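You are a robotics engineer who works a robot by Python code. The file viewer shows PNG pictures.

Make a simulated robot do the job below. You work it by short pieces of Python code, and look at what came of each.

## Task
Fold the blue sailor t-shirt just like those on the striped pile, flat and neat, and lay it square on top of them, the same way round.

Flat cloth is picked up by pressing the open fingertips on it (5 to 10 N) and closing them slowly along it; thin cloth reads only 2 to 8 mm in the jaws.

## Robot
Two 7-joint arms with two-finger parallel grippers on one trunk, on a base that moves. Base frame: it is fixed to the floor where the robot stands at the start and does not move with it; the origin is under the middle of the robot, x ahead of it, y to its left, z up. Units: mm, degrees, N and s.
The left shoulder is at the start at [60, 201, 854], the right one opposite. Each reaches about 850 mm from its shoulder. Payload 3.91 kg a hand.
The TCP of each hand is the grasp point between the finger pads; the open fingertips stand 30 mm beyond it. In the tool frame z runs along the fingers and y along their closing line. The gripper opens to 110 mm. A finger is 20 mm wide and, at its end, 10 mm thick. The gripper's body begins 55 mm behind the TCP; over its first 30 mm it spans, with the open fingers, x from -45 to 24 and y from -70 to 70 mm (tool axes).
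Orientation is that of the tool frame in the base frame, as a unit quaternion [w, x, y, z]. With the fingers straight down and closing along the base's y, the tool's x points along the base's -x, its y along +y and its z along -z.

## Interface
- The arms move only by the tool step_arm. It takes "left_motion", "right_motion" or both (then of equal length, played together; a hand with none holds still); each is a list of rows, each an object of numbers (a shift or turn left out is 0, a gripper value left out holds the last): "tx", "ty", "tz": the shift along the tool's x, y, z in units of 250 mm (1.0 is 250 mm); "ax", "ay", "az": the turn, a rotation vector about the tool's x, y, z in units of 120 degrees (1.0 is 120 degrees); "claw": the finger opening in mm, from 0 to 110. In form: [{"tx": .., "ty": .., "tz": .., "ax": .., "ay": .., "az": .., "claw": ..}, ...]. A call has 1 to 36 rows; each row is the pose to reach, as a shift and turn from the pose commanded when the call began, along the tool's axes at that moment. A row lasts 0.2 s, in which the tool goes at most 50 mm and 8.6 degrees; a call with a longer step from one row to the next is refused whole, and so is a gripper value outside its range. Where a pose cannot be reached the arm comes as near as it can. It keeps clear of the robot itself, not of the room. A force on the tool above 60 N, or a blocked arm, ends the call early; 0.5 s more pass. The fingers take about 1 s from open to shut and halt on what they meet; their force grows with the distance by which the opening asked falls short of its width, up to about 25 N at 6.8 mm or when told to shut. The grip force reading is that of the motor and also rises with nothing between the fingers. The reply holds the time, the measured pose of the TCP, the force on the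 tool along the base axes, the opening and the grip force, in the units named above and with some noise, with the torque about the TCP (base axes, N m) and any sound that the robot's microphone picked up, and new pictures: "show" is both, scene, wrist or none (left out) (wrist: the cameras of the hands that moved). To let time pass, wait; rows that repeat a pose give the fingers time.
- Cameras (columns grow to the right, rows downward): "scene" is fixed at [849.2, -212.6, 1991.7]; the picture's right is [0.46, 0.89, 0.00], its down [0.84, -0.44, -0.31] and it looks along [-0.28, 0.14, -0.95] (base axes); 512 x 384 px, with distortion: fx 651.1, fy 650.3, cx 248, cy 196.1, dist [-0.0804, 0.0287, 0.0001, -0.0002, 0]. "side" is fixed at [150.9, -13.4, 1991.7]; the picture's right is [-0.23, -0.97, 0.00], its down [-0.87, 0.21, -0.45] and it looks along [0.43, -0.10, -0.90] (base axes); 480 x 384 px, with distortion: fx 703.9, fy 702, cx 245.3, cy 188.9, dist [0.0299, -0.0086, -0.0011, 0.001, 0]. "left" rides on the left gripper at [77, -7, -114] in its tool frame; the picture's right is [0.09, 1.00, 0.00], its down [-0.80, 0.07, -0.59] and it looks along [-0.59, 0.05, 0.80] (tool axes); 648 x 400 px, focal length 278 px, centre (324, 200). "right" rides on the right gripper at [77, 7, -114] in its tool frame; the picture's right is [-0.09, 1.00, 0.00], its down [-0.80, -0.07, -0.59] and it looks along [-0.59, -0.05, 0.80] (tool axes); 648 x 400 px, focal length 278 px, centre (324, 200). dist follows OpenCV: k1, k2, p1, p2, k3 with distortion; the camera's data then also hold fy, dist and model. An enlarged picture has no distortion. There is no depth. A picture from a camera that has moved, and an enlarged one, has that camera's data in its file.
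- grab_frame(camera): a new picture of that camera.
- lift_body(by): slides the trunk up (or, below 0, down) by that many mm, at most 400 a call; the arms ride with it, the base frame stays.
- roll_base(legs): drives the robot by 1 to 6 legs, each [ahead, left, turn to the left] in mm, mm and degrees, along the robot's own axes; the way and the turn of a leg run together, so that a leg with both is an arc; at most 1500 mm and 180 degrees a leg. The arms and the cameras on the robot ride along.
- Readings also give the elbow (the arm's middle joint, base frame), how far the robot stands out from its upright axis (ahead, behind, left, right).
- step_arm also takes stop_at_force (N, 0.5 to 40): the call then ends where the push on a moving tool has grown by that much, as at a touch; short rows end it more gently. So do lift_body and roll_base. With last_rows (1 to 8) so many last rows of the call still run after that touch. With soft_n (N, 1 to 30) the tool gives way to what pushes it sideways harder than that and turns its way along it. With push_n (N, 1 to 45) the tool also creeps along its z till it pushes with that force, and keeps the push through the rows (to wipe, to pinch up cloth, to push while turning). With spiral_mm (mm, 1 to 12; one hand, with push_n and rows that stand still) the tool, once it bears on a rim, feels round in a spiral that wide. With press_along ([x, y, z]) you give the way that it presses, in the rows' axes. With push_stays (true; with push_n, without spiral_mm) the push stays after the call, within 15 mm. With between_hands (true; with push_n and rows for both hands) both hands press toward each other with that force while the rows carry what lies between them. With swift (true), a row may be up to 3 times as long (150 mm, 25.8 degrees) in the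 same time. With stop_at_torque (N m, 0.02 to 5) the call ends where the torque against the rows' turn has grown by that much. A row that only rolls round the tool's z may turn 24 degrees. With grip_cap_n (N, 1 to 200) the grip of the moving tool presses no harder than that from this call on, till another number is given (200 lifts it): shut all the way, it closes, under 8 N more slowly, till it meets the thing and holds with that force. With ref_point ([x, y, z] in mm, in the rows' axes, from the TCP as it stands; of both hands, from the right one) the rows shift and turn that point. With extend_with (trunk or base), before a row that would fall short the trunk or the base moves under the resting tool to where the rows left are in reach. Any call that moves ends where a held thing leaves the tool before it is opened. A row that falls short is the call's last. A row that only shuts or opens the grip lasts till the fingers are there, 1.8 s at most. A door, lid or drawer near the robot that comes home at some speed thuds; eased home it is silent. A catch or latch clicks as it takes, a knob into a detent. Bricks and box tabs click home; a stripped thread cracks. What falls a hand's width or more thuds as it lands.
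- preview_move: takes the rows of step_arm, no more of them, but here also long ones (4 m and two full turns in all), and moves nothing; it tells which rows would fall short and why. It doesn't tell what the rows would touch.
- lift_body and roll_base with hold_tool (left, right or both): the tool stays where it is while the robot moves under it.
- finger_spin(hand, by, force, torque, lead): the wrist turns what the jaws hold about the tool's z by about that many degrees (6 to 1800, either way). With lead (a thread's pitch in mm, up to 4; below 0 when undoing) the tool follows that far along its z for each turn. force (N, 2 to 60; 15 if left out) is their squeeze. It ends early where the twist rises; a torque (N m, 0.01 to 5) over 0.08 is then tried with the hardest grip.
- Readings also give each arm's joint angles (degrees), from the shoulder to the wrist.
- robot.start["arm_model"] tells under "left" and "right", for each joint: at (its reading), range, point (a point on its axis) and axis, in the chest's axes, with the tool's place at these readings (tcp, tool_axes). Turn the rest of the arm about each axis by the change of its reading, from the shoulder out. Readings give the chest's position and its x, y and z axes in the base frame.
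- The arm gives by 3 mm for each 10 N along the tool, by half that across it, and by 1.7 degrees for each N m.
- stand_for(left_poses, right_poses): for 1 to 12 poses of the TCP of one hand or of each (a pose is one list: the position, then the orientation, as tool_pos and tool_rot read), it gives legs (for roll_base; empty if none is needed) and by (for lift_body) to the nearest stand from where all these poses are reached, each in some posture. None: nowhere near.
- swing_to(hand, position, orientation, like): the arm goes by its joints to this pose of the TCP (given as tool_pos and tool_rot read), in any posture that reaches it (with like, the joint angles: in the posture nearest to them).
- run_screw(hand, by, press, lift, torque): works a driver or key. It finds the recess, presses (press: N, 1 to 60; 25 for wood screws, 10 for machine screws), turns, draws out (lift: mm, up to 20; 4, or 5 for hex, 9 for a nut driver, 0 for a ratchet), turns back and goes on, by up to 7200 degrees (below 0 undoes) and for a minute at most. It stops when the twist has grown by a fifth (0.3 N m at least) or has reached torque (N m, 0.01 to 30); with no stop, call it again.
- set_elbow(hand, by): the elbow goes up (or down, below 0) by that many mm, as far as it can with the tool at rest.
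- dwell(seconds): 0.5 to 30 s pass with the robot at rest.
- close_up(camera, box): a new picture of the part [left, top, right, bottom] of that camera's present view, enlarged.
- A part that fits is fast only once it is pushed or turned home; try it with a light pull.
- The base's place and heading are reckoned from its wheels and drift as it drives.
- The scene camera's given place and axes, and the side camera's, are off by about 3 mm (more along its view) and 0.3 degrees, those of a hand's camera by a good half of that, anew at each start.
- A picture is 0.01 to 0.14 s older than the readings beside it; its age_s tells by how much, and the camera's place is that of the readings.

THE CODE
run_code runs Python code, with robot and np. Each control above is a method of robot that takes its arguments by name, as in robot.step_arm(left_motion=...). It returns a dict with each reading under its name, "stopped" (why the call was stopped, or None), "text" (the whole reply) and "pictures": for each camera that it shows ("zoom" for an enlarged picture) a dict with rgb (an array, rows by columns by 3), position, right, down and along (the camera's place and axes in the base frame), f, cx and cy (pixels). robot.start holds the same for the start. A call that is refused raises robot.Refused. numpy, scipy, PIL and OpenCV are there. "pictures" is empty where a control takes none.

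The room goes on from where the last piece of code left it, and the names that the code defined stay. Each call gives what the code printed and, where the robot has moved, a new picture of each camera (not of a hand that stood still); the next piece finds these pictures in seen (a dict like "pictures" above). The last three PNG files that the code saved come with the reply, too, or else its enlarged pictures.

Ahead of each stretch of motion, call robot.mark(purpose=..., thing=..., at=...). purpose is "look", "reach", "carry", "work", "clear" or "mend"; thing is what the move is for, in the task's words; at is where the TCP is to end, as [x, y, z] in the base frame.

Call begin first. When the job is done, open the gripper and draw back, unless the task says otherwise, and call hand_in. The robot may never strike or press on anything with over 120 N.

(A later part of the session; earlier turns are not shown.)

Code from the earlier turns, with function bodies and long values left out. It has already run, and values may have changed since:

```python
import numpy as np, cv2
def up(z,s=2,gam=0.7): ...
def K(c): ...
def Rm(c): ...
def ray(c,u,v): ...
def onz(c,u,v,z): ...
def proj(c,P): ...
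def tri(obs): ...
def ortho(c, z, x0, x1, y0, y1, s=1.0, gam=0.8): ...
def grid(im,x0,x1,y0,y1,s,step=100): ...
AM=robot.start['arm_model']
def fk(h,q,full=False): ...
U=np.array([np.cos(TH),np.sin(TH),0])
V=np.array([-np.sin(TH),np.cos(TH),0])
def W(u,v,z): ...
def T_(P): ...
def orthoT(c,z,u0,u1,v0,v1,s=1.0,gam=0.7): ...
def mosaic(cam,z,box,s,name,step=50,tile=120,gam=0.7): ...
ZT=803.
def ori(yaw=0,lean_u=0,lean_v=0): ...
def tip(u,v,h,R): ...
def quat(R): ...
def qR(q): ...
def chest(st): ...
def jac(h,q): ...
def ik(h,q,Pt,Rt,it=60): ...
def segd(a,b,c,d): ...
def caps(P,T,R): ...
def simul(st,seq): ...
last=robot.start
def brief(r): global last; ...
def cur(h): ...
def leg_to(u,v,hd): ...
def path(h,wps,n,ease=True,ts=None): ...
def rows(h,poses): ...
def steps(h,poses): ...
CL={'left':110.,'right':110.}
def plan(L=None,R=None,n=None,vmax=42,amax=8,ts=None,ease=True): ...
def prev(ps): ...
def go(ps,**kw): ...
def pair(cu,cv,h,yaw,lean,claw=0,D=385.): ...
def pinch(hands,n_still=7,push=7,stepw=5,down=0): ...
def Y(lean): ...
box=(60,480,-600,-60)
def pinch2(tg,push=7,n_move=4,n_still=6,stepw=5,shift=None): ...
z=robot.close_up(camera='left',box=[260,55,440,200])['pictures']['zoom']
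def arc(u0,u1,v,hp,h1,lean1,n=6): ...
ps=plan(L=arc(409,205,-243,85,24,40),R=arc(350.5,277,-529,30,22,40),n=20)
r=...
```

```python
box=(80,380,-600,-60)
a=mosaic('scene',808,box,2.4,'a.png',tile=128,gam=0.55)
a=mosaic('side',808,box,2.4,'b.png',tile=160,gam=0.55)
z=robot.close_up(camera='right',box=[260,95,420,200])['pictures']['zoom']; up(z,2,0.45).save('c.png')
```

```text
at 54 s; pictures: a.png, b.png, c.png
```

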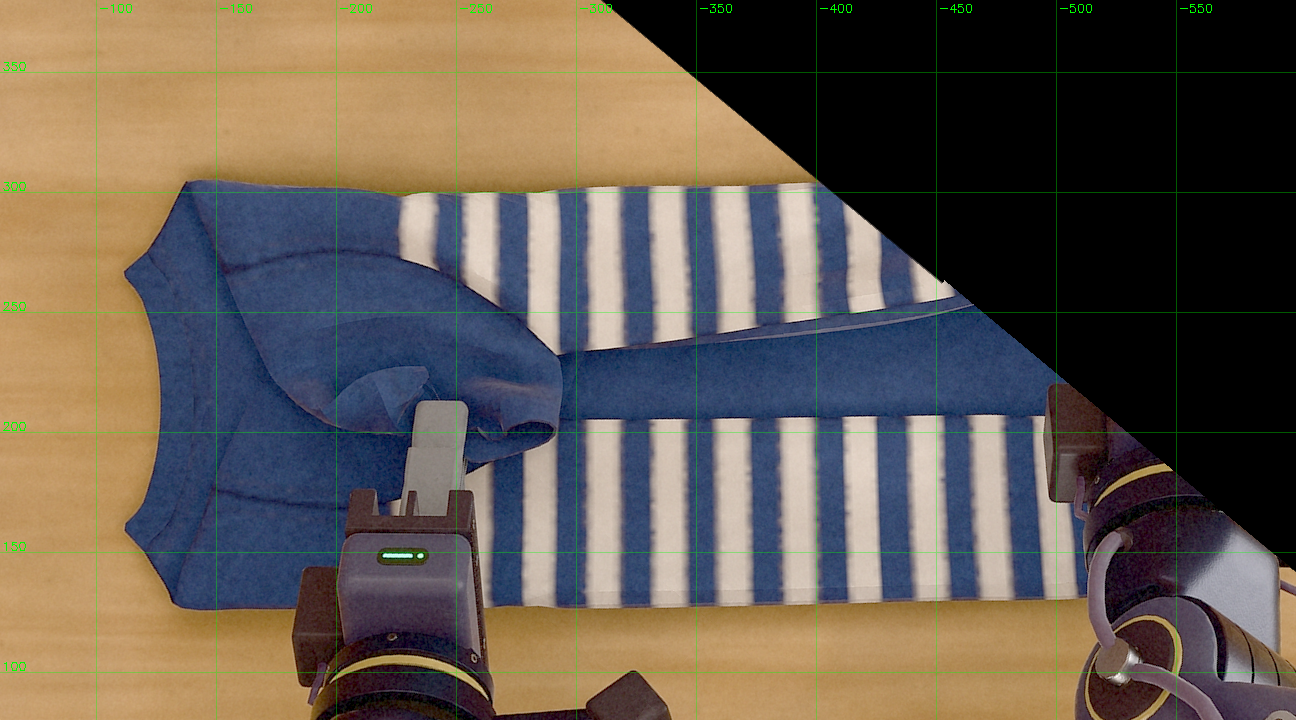

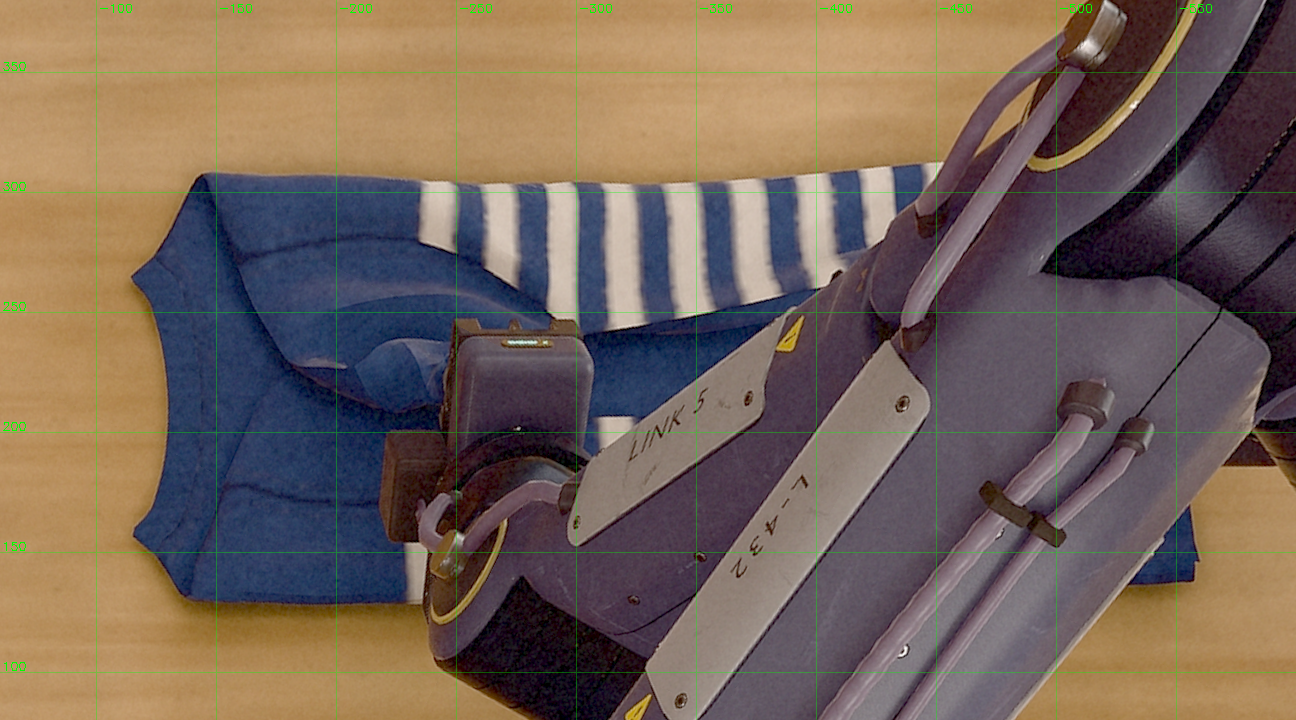

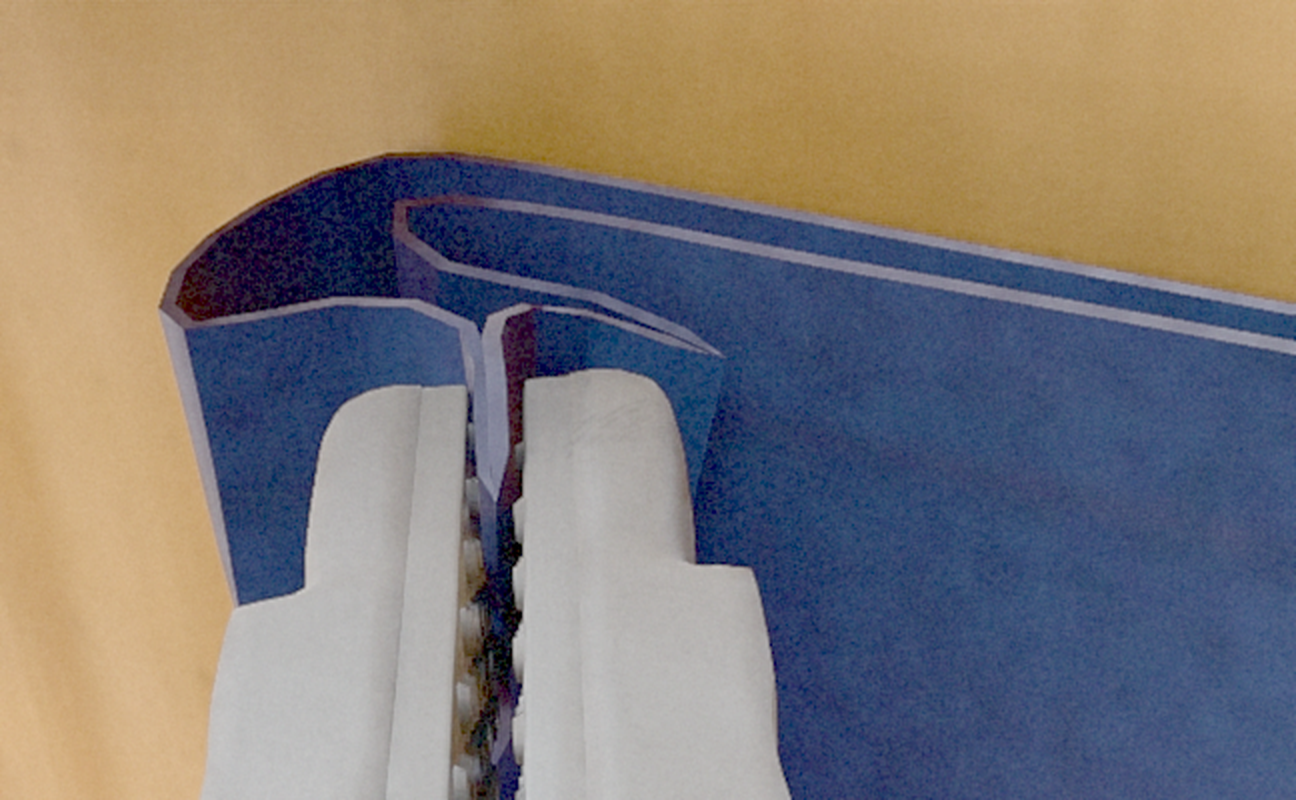

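```python
z=robot.close_up(camera='scene',box=[215,240,315,315])['pictures']['zoom']; up(z,2,0.45).save('a.png')
z=robot.close_up(camera='left',box=[230,50,420,230])['pictures']['zoom']; up(z,2,0.45).save('b.png')
c=seen['right']
for p in [(277,133),(308,116),(308,122),(349,139),(460,165)]:
    r_=ray(c,*p); o=np.array(c['position']); t=(-546-T_(o)[1])/(r_@V); print(p,(T_(o+t*r_)-[0,0,ZT]).round(1))
```

```text
(277, 133) [ 297.8 -546.    32.5]
(308, 116) [ 299.9 -546.     4.6]
(308, 122) [ 293.  -546.    12.1]
(349, 139) [ 258.  -546.    19.5]
(460, 165) [ 204.5 -546.    17.9]
at 54 s; pictures: a.png, b.png
```

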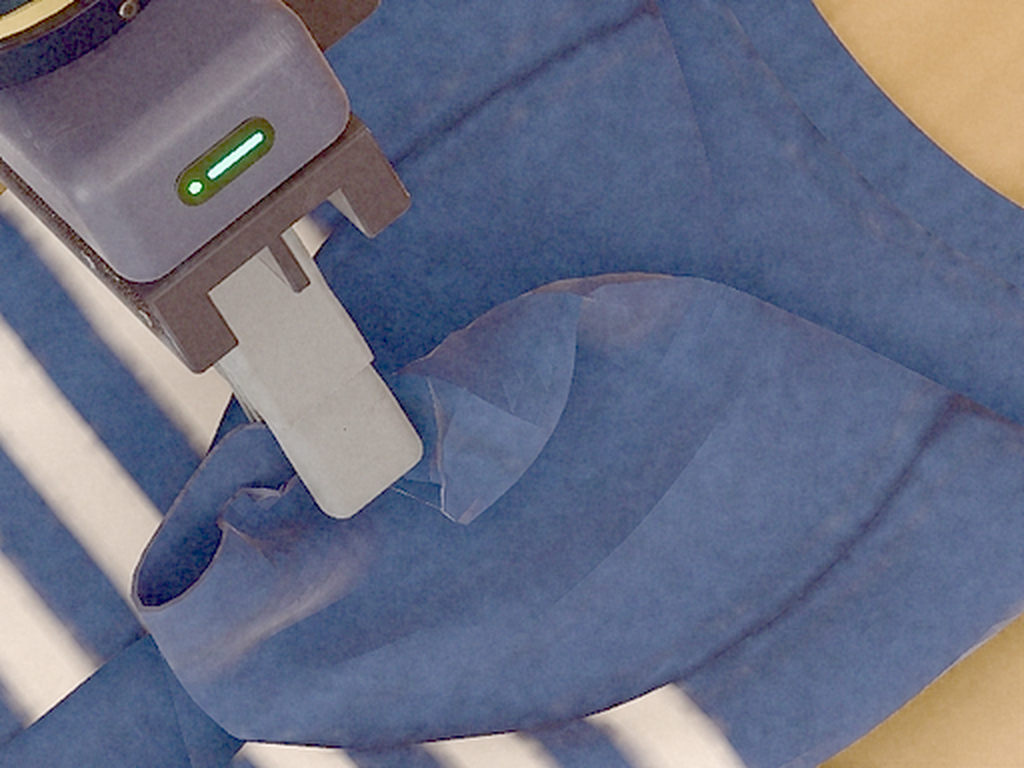

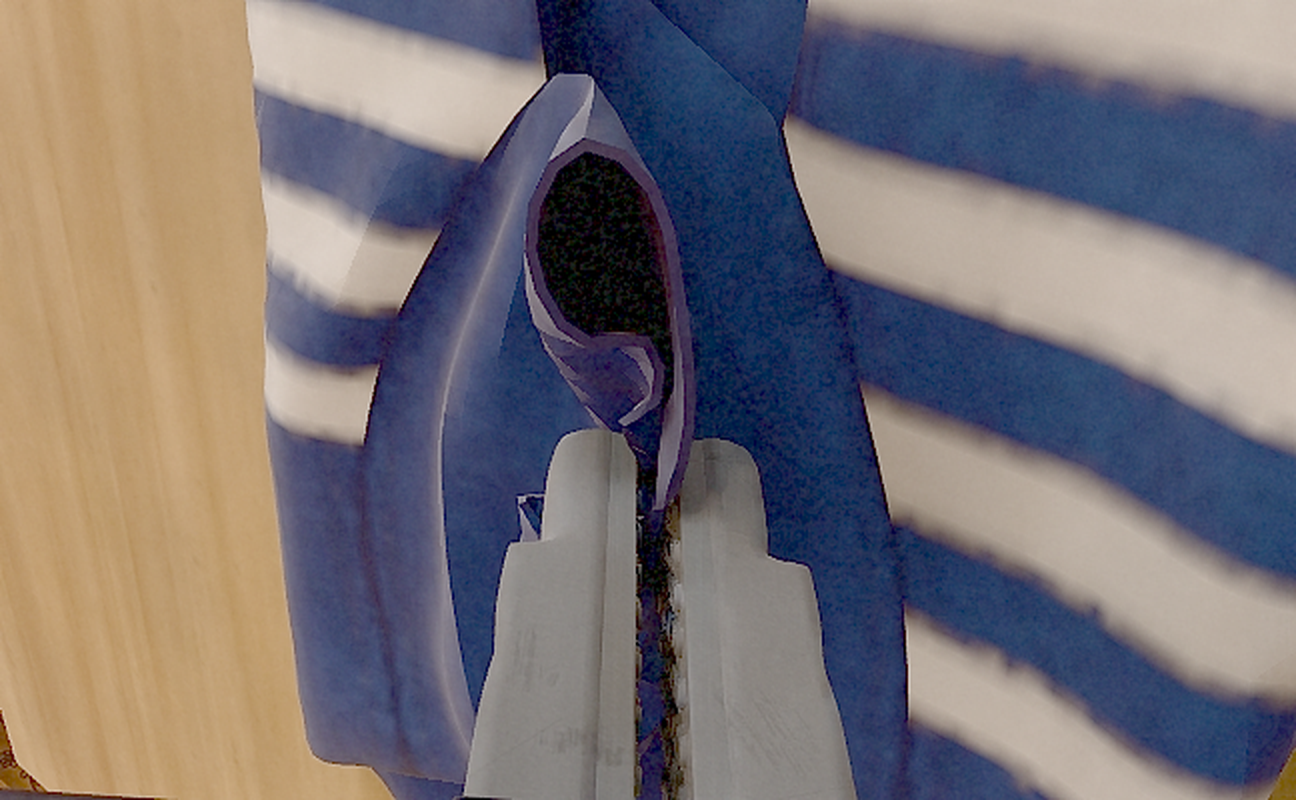

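```python
robot.mark(purpose='clear',thing='second side of the t-shirt',at=W(150,-243,ZT+100).round().tolist())
ps=plan(L=[(203,-242,20,Y(40),0),(201,-242,25,Y(40),22),(199,-242,26,Y(40),24),(175,-242,40,Y(34),26),(160,-242,75,Y(22),36)],
        R=[(269,-529,16,Y(40),0),(266,-529,20,Y(40),22),(264,-529,21,Y(40),24),(238,-529,34,Y(38),26),(205,-529,70,Y(28),36)],ts=[0,.15,.35,.5,.75,1],n=14,ease=False)
r=prev(ps)
if 'every row' in r['text']: r=go(ps)
a=mosaic('scene',808,box,2.4,'a.png',tile=128,gam=0.55)
a=mosaic('right',808,(80,380,-600,-300),2.4,'b.png',tile=216,gam=0.55)
```

```text
rows 14 max step [[13.4, 4.1], [16.3, 3.8]]
every row is in reach
t 57.5 stopped None
  left tipT [ 159.7 -242.4   75.6] zT [0.38 0.  ] F [0.6, -0.3, 0.4] w 35.6 g 0.0 q [-46, 38, -47, 139, -11, -7, 116] elb [ -13. -260. 1397.]
  right tipT [ 204.4 -529.    70.1] zT [0.47 0.  ] F [0.2, 0.0, -0.3] w 36.0 g 0.0 q [-20, 42, -3, 124, -113, 22, 25] elb [-1.00e+00 -6.34e+02  1.36e+03]
at 57 s; pictures: scene, right, left, side, a.png, b.png
```

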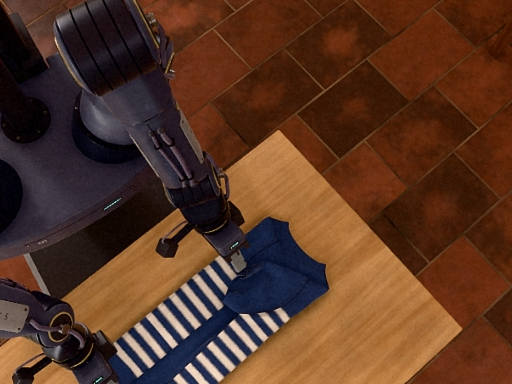

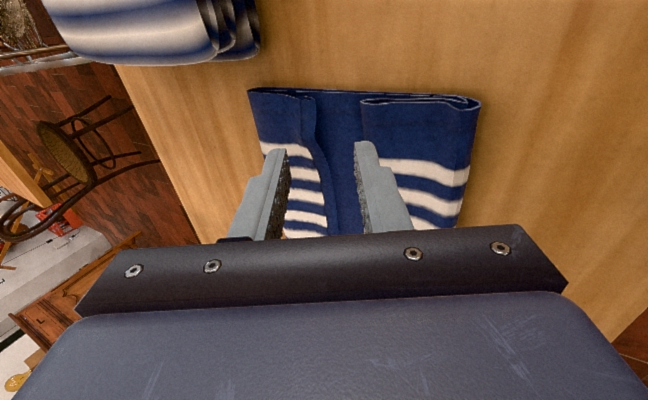

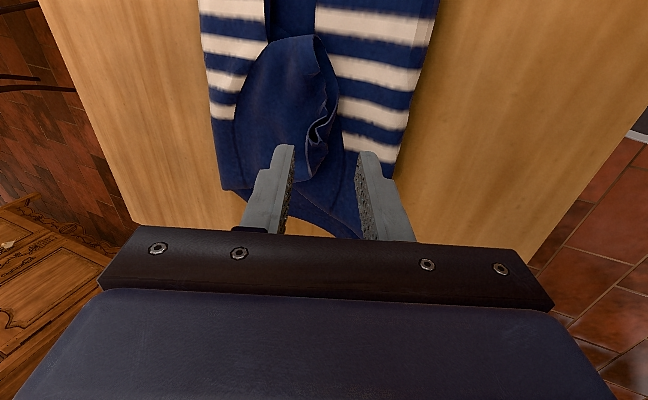

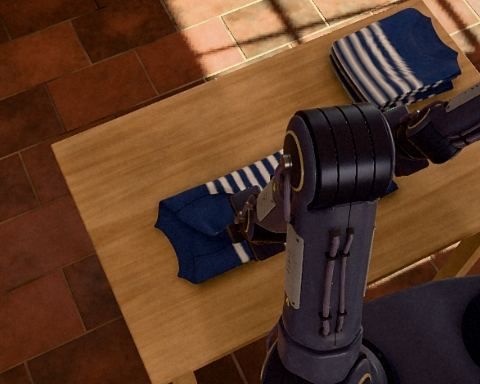

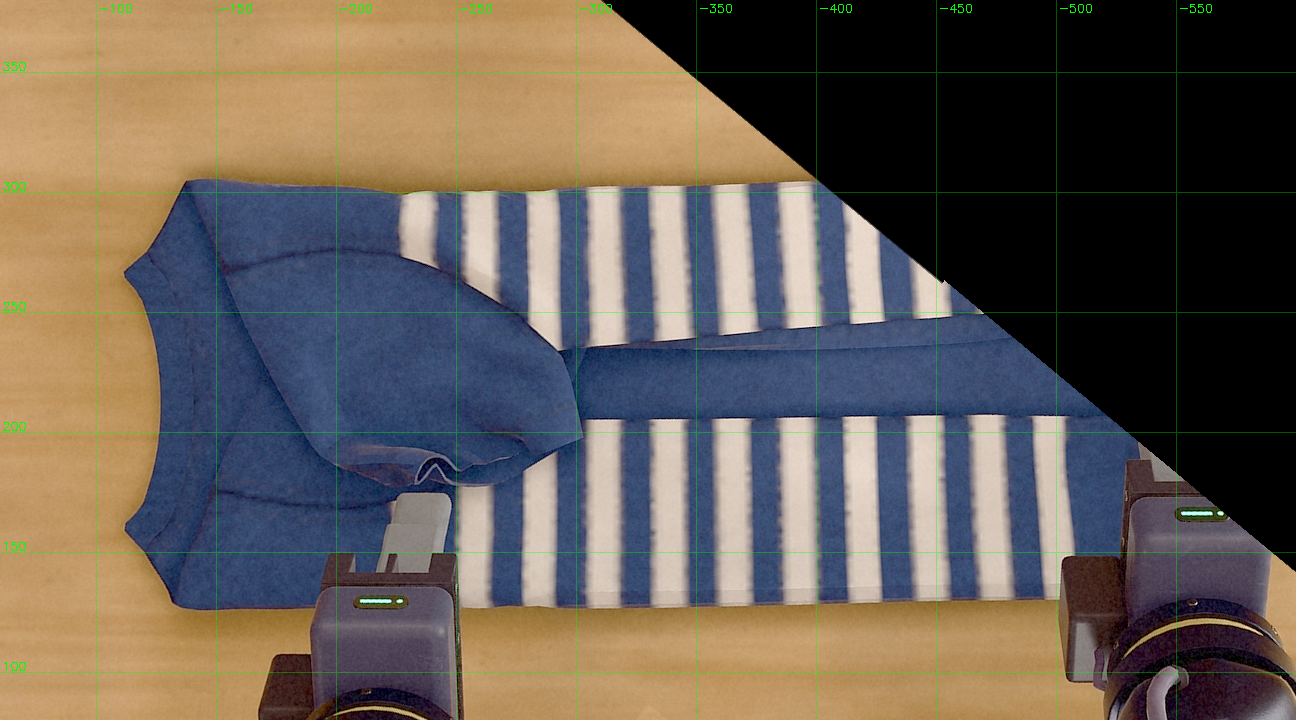

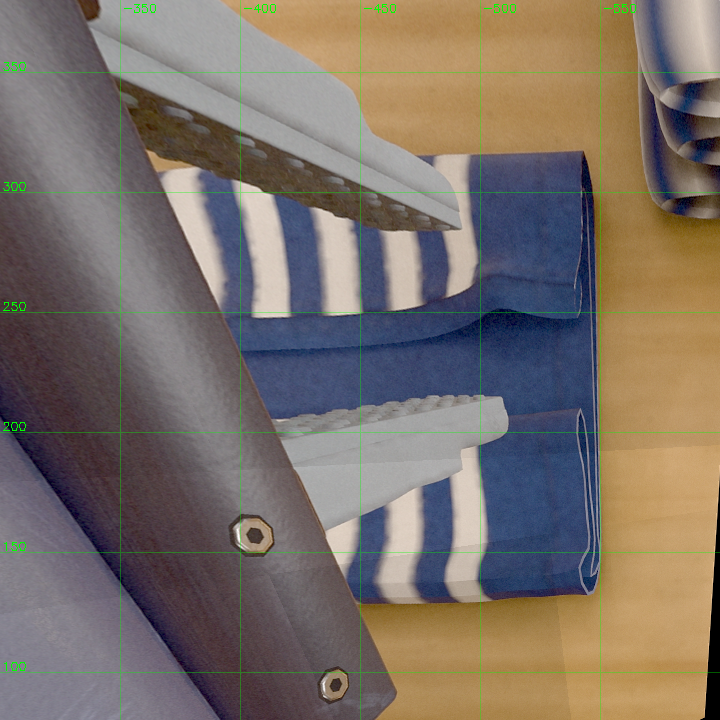

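```python
z=robot.close_up(camera='scene',box=[215,240,315,315])['pictures']['zoom']; up(z,2,0.45).save('a.png'); Za=z
z=robot.close_up(camera='left',box=[200,20,420,200])['pictures']['zoom']; up(z,2,0.45).save('b.png'); Zb=z
z=robot.close_up(camera='right',box=[235,70,495,230])['pictures']['zoom']; up(z,2,0.45).save('c.png')
```

```text
at 57 s; pictures: a.png, b.png, c.png
```

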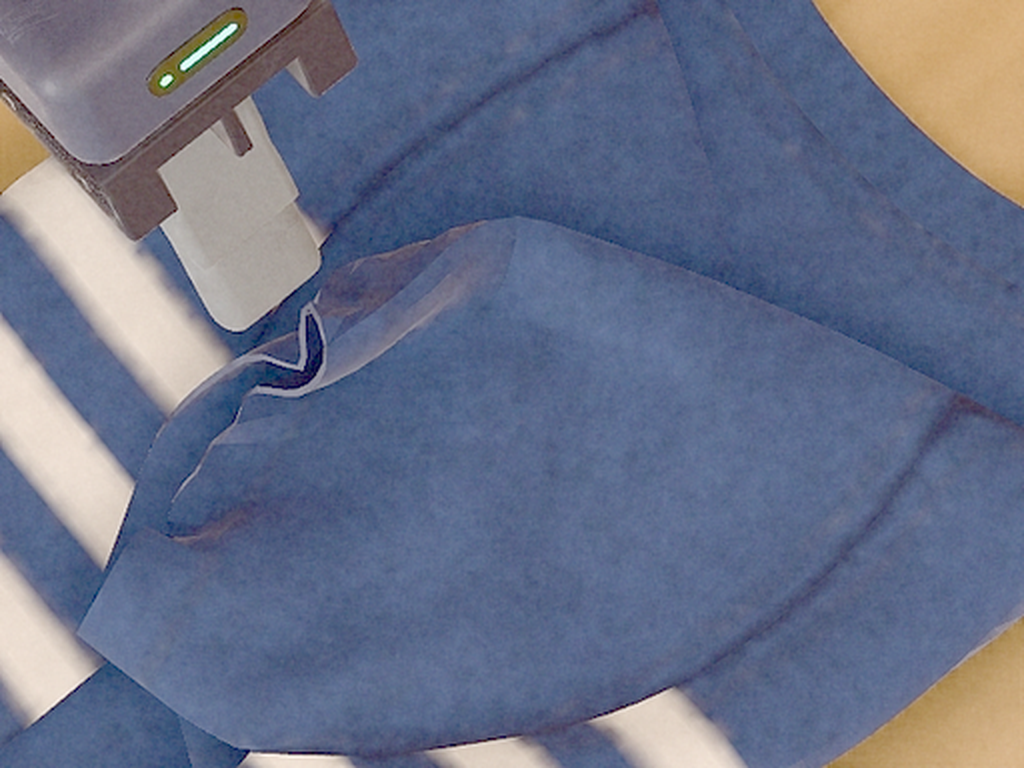

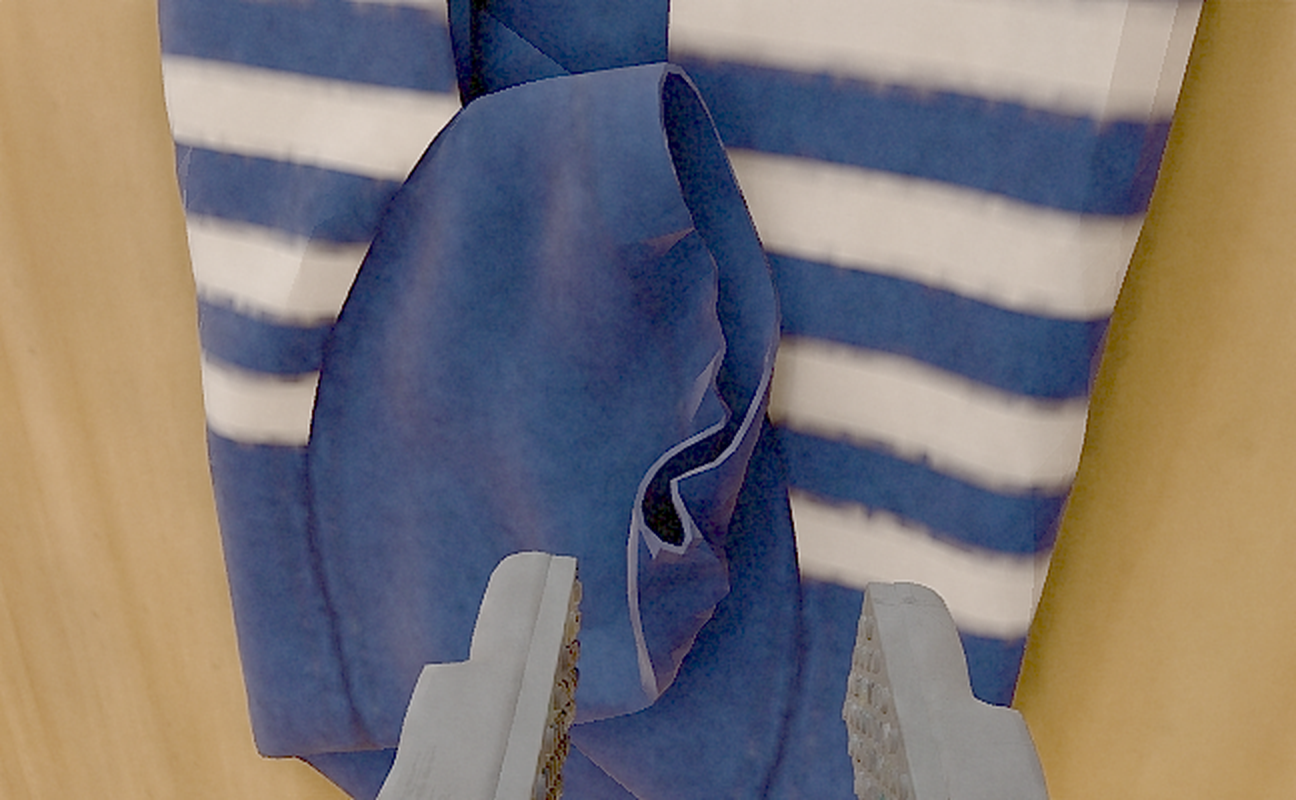

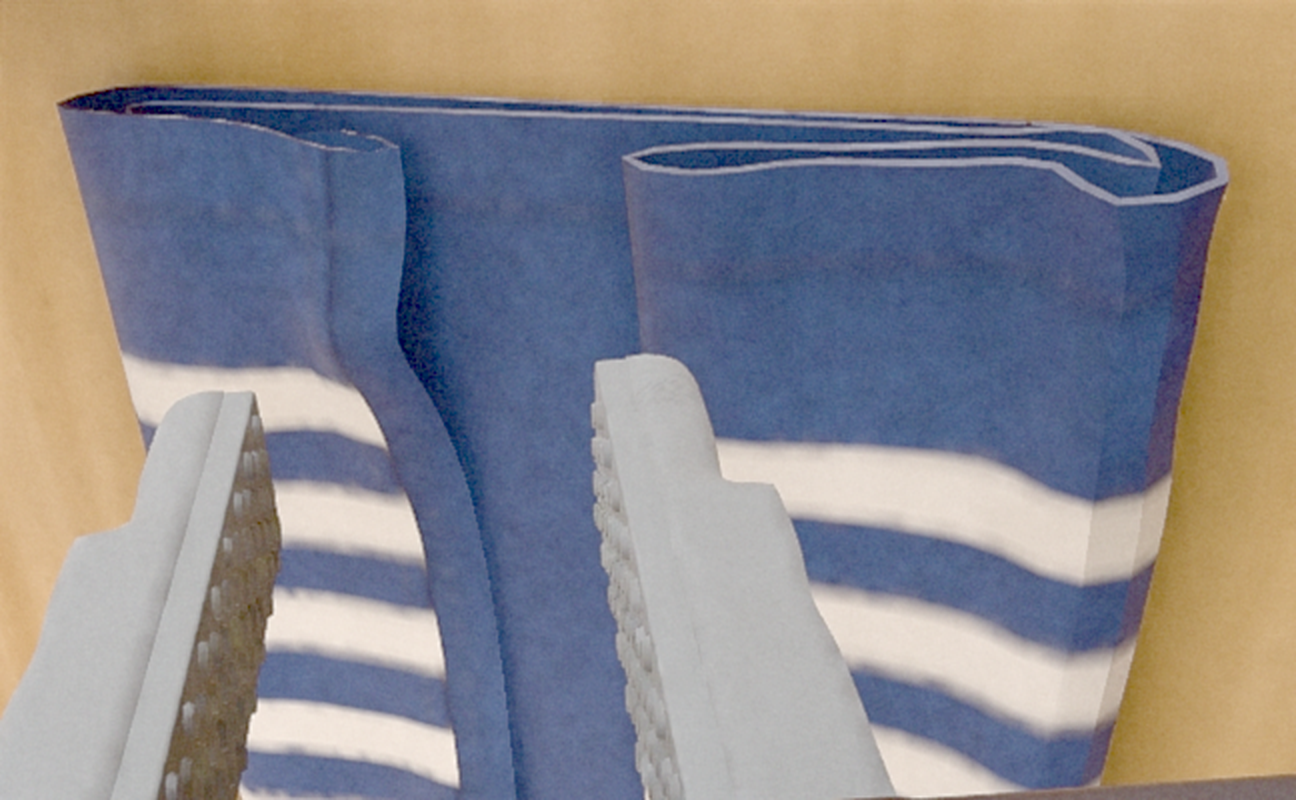

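```python
for n_,a,b in [('kink',(308,308),(690,545)),('inner corner',(80,632),(668,66)),('tip',(515,218),(652,705)),('armpit',(245,748),(468,102)),('crease',(168,537),(693,231))]:
    P,e=tri([(Za,a[0]/2,a[1]/2),(Zb,b[0]/2,b[1]/2)]); print(n_,(T_(P)-[0,0,ZT]).round(1),e)
```

```text
kink [ 182.  -234.4   32.7] [array([ 2.3, -8.2]), array([-3.2, -8.3])]
inner corner [ 199.1 -300.2   11.3] [array([ 4.8, -4.9]), array([ 0.3, -8.9])]
tip [ 191.1 -194.3   22.6] [array([ 1.1, -8.6]), array([-3.6, -6.8])]
armpit [ 233.7 -290.9   12.4] [array([ 4.5, -5. ]), array([-0.5, -7.9])]
crease [ 194.9 -277.     7.3] [array([ 4.2, -6. ]), array([-0.7, -8.4])]
at 57 s; pictures: none, as the robot has not moved
```

```python
robot.mark(purpose='mend',thing='curled sleeve cuff of the t-shirt',at=W(160,-226,ZT+43).round().tolist())
ps=plan(L=[(205,-232,70,ori(40,17),20),(228,-226,40,ori(5,12),10),(221,-226,15,ori(0,12),10)],
        R=[(180,-530,72,ori(40,20),38),(160,-531,62,ori(5,13),42),(156,-531,55,ori(0,12),42)],ts=[0,.5,.85,1])
r=prev(ps)
if 'every row' in r['text']:
    r=go(ps)
    ps=plan(L=[(195,-226,14,ori(0,12),10),(166,-226,13,ori(0,12),10),(160,-228,22,ori(0,12),10),(175,-240,60,ori(0,10),16)],ts=[0,.3,.62,.76,1],n=14)
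    r=go(ps)
    z=robot.close_up(camera='scene',box=[205,215,335,312])['pictures']['zoom']; up(z,2,0.45).save('a.png'); Za=z
    z=robot.close_up(camera='left',box=[170,40,480,230])['pictures']['zoom']; up(z,2,0.45).save('b.png'); Zb=z
```

```text
rows 19 max step [[9.3, 7.8], [4.0, 7.8]]
every row is in reach
t 61.9 stopped None
  left tipT [ 221.2 -225.2   14.5] zT [ 0.21 -0.01] F [0.4, 0.2, 0.2] w 8.7 g 0.1 q [-10, 43, -19, 120, -56, 10, 58] elb [  80. -178. 1344.]
  right tipT [ 156.7 -530.8   55.2] zT [ 0.21 -0.  ] F [-0.1, 0.0, -0.3] w 42.2 g 0.1 q [-17, 41, 0, 121, -64, 24, 68] elb [-1.000e+00 -6.440e+02  1.359e+03]
rows 14 max step [[15.4, 0.8]]
t 65.2 stopped None
  left tipT [ 175.  -240.9   60.2] zT [0.18 0.01] F [0.1, -0.3, 0.3] w 14.6 g 0.0 q [-15, 33, -15, 128, -54, 17, 60] elb [  31. -163. 1380.]
  right tipT [ 156.7 -530.9   55.4] zT [ 0.21 -0.  ] F [-0.2, -0.2, -0.3] w 42.2 g 0.1 q [-17, 41, 0, 121, -64, 24, 68] elb [-1.000e+00 -6.450e+02  1.359e+03]
at 65 s; pictures: scene, right, left, side, a.png, b.png
```

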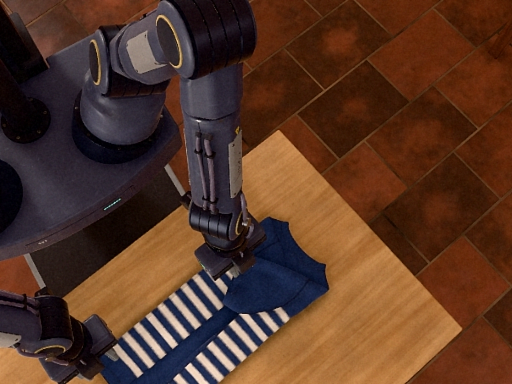

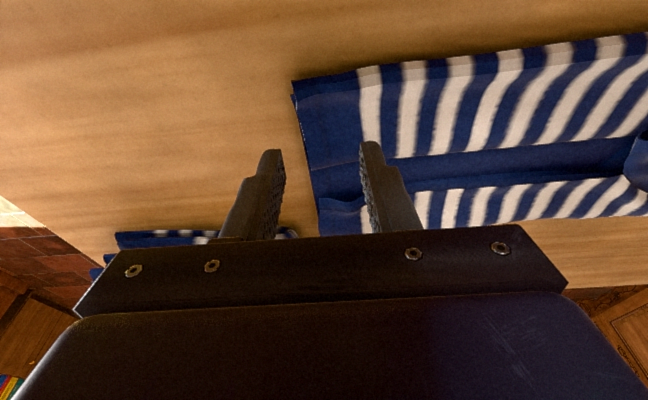

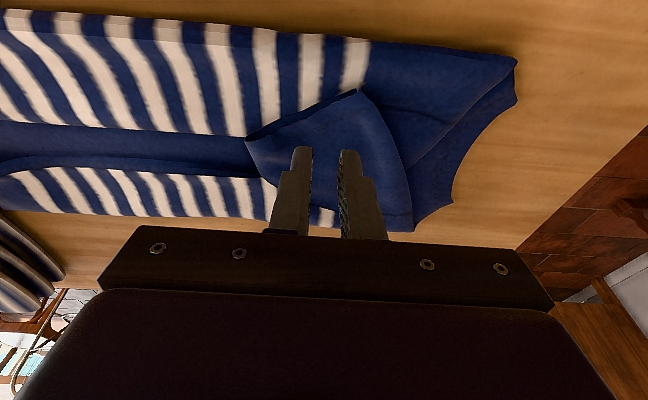

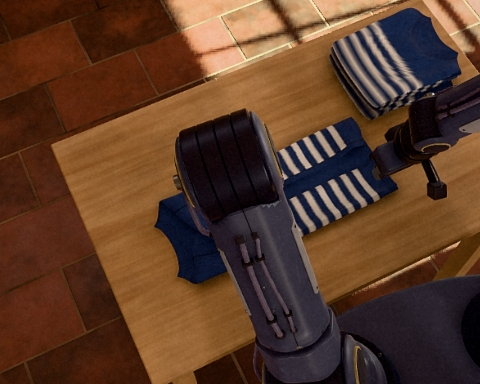

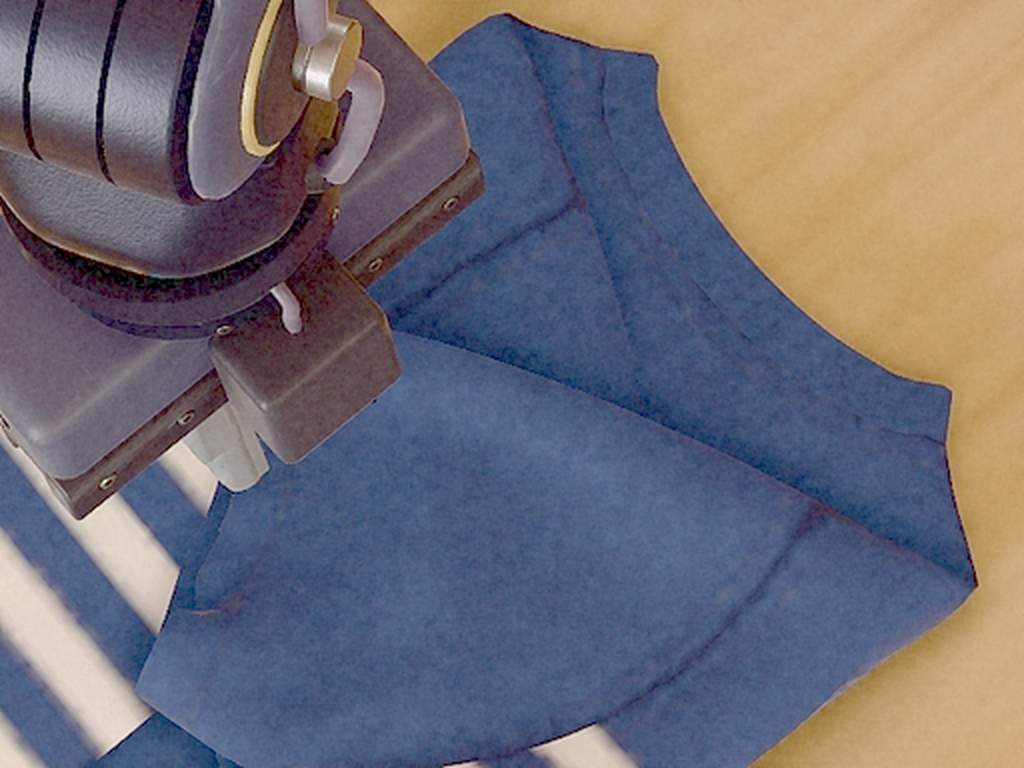

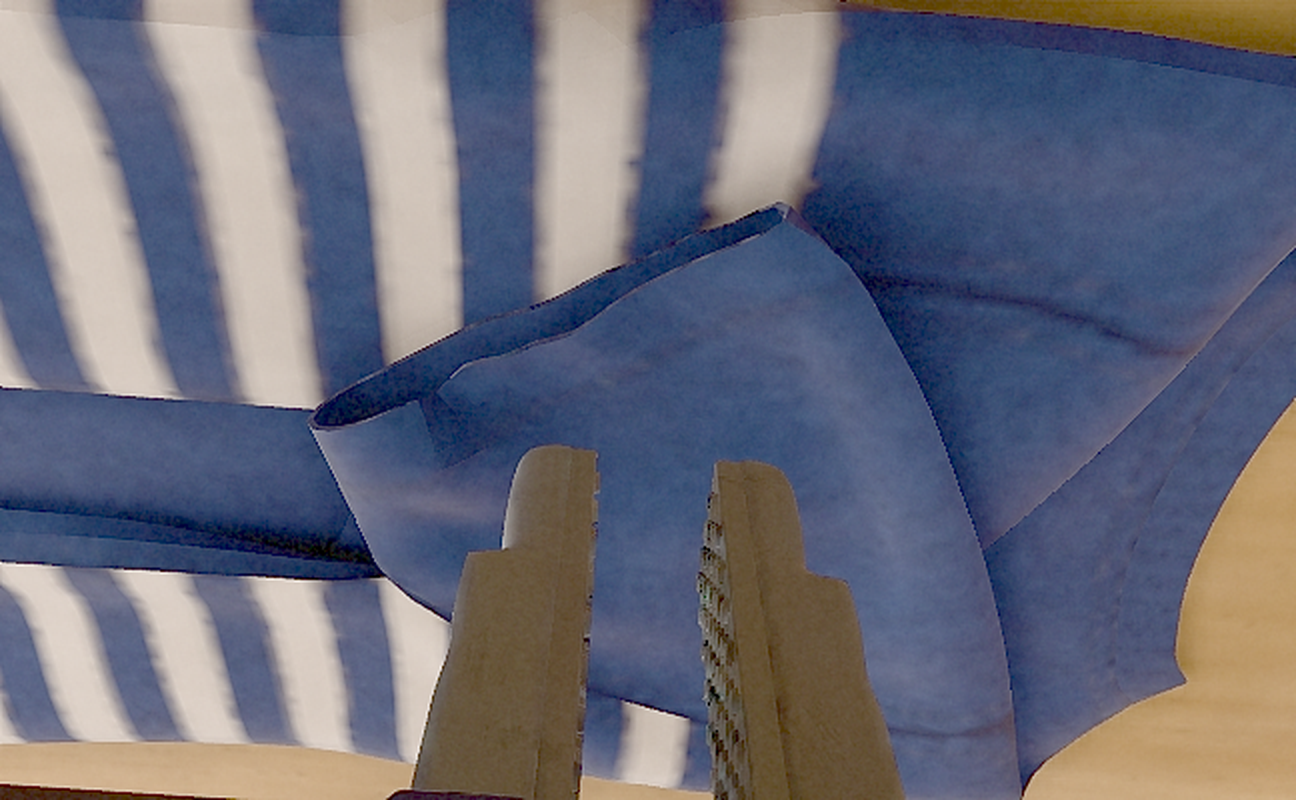

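```python
def OL(lv=0): return ori(0,-8,lv)
def OR(lv=0): return ori(0,13,lv)
def varc(u,v0,v1,hp,h1,lean1,Of,n=6):
    out=[]
    for i in range(1,n+1):
        a=np.pi*i/n; s=(1-np.cos(a))/2
        out.append((u,v0+(v1-v0)*s,hp*np.sin(a)+h1*s,Of(lean1*min(1,i/(n-1))),0))
    return out
def aspose(ws): return [(tip(w[0],w[1],w[2],w[3]),w[3],w[4]) for w in ws]
Lw=[(275,-400,70,OL(),42),(288,-531,45,OL(),42),(288,-531,0,OL(),42)]+varc(288,-531,-189,135,28,-32,OL)+[(288,-150,60,OL(-15),42),(285,-163,0,OL(),42),(285,-250,220,OL(),42)]
Rw=[(156,-531,55,OR(),42),(156,-531,45,OR(),42),(156,-531,0,OR(),42)]+varc(156,-531,-189,135,28,-32,OR)+[(156,-150,60,OR(-15),42),(150,-163,0,OR(),42),(150,-250,220,OR(),42)]
r=robot.preview_move(left_motion=rows('left',aspose(Lw)),right_motion=rows('right',aspose(Rw))); print(r['text'])
ST=(-228,-382,-8.2,1097)
print(T_([*last['chest position']]))
def simul2(st,Lw,Rw,q0=None):
    c,Rc=chest(st); q=q0 or {h:np.array(last[h+'_joint angles']) for h in AM}
    q=dict(q)
    for i,(L,Rr) in enumerate(zip(Lw,Rw)):
        out=str(i); cp={}
        for h,w in (('left',L),('right',Rr)):
            Pt=Rc.T@(tip(*w[:4])-c); Rt=Rc.T@w[3]
            q[h],n,P=ik(h,q[h],Pt,Rt); cp[h]=caps(P,Pt,Rt)
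            out+=f' | {h[0]} e{n:.0f} d{np.linalg.norm(P[5]-P[1]):.0f} ez{P[3][2]+st[3]:.0f} '+str(np.round(q[h]).astype(int).tolist())
        cl=min((segd(a,b,c2,d)-r1-r2,i1,i2) for i1,(a,b,r1) in enumerate(cp['left']) for i2,(c2,d,r2) in enumerate(cp['right']))
        print(out,'clear',round(cl[0]),cl[1:])
    return q
_=simul2(ST,Lw,Rw)
box=(80,380,-600,-60)
a=mosaic('side',808,box,2.4,'a.png',tile=160,gam=0.55)
```

```text
every row is in reach
[-237.28133451 -381.98332201 1097.        ]
0 | l e0 d495 ez1291 [-11, 57, 8, 81, -26, 59, 43] | r e0 d307 ez1365 [-22, 41, -5, 124, -65, 20, 71] clear 67 (4, 3)
1 | l e0 d574 ez1226 [-23, 74, 8, 56, -22, 67, 47] | r e0 d308 ez1363 [-25, 43, -10, 124, -65, 16, 71] clear 41 (4, 2)
2 | l e0 d577 ez1201 [-22, 79, 5, 55, -21, 63, 46] | r e0 d314 ez1336 [-37, 55, -27, 122, -68, 0, 80] clear 41 (4, 2)
3 | l e0 d546 ez1260 [-19, 66, 7, 66, -18, 61, 43] | r e0 d320 ez1373 [-31, 43, -6, 121, -60, 28, 73] clear 41 (4, 2)
4 | l e0 d507 ez1307 [-11, 53, 10, 77, -14, 59, 35] | r e0 d364 ez1384 [-42, 42, 0, 112, -48, 47, 71] clear 41 (4, 2)
5 | l e0 d476 ez1328 [3, 43, 13, 86, -10, 58, 22] | r e0 d436 ez1367 [-53, 52, 1, 96, -40, 62, 72] clear 40 (4, 2)
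6 | l e0 d464 ez1321 [18, 39, 16, 89, -5, 58, 6] | r e0 d517 ez1317 [-62, 67, 0, 75, -35, 75, 71] clear 40 (4, 2)
7 | l e0 d472 ez1288 [31, 43, 17, 87, -1, 58, -9] | r e0 d586 ez1233 [-67, 85, -3, 51, -32, 87, 68] clear 22 (0, 1)
8 | l e0 d482 ez1247 [34, 51, 15, 84, -2, 54, -14] | r e0 d610 ez1170 [-67, 96, -4, 40, -30, 86, 69] clear 21 (0, 1)
9 | l e0 d473 ez1298 [23, 43, 5, 87, -11, 55, -3] | r e0 d584 ez1232 [-66, 85, -2, 52, -27, 70, 70] clear 14 (0, 1)
10 | l e0 d464 ez1281 [10, 51, -6, 89, -22, 46, 13] | r e0 d523 ez1252 [-62, 80, -2, 73, -28, 40, 75] clear 26 (0, 1)
11 | l e0 d489 ez1372 [-8, 33, -2, 83, -17, 75, 21] | r e0 d476 ez1385 [-58, 47, 1, 86, -25, 58, 64] clear 19 (1, 1)
at 65 s; pictures: scene, side, a.png
```

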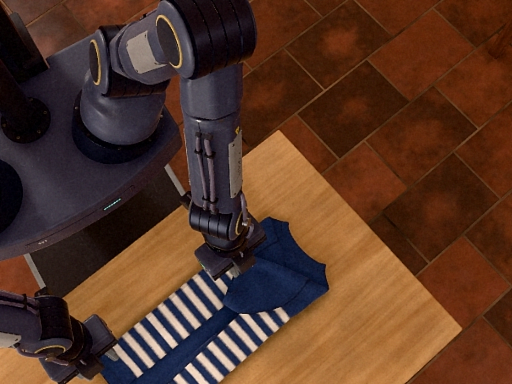

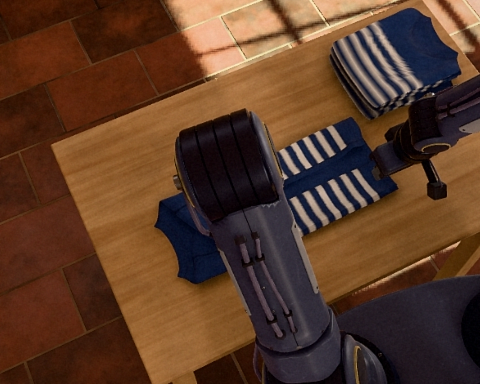

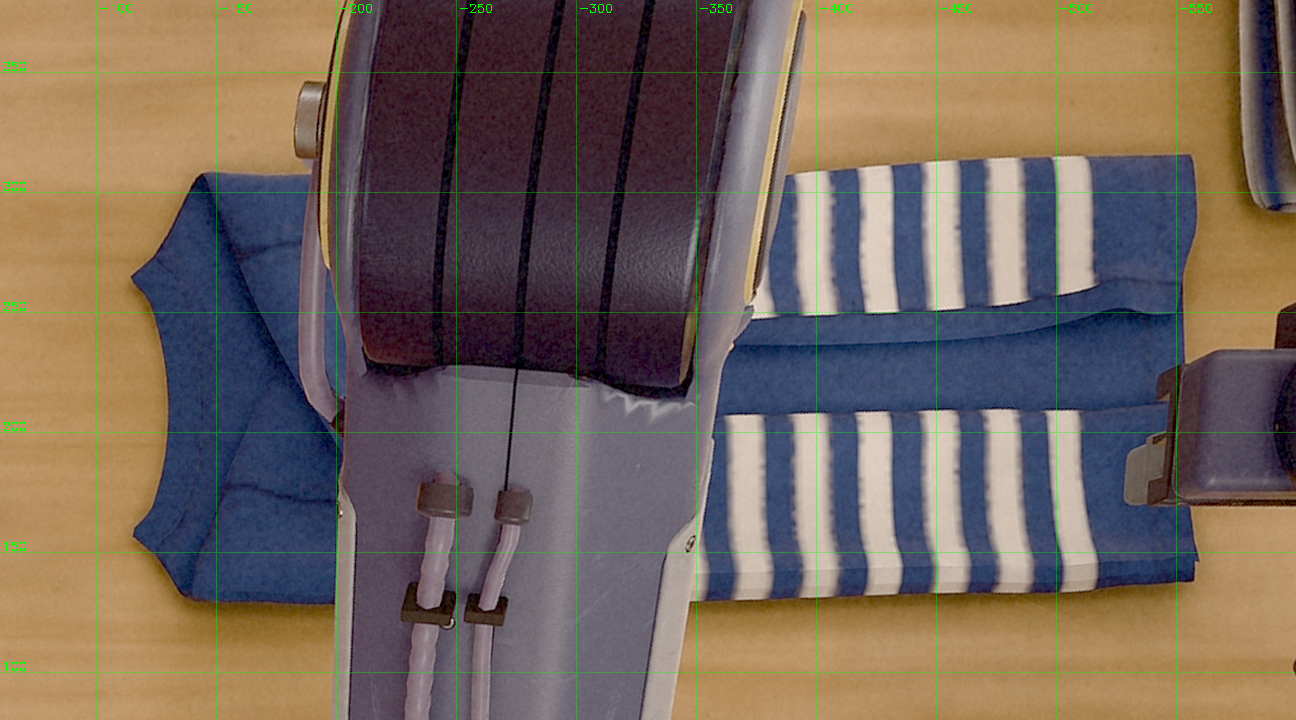

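```python
def OL(lv=0): return ori(0,-11,lv)
def OR(lv=0): return ori(0,10,lv)
robot.mark(purpose='reach',thing='hem of the t-shirt',at=W(291,-531,ZT+30).round().tolist())
ps=plan(L=[(265,-380,75,ori(0,-5),32),(286,-515,62,OL(),40),(286,-530,42,OL(),40)],R=[(156,-531,52,OR(),40),(157,-531,46,OR(),40),(157,-531,40,OR(),40)],ts=[0,.42,.85,1],vmax=38)
r=prev(ps)
if 'every row' in r['text']:
    r=go(ps)
    a=mosaic('left',803,(200,420,-640,-440),4,'a.png',tile=216,gam=0.55,step=20)
    a=mosaic('right',803,(100,320,-640,-440),4,'b.png',tile=216,gam=0.55,step=20)
```

```text
rows 14 max step [[37.6, 3.5], [2.9, 0.6]]
every row is in reach
t 68.6 stopped None
  left tipT [ 285.  -530.8   41.2] zT [-0.19  0.  ] F [0.0, -0.3, -0.2] w 38.8 g 0.1 q [-22, 77, 9, 50, -21, 72, 45] elb [ 139. -321. 1210.]
  right tipT [ 157.2 -531.6   39.7] zT [0.17 0.01] F [-0.1, -0.2, -0.5] w 39.1 g 0.1 q [-15, 44, 1, 120, -62, 24, 66] elb [  13. -647. 1347.]
at 69 s; pictures: scene, right, left, side, a.png, b.png
```

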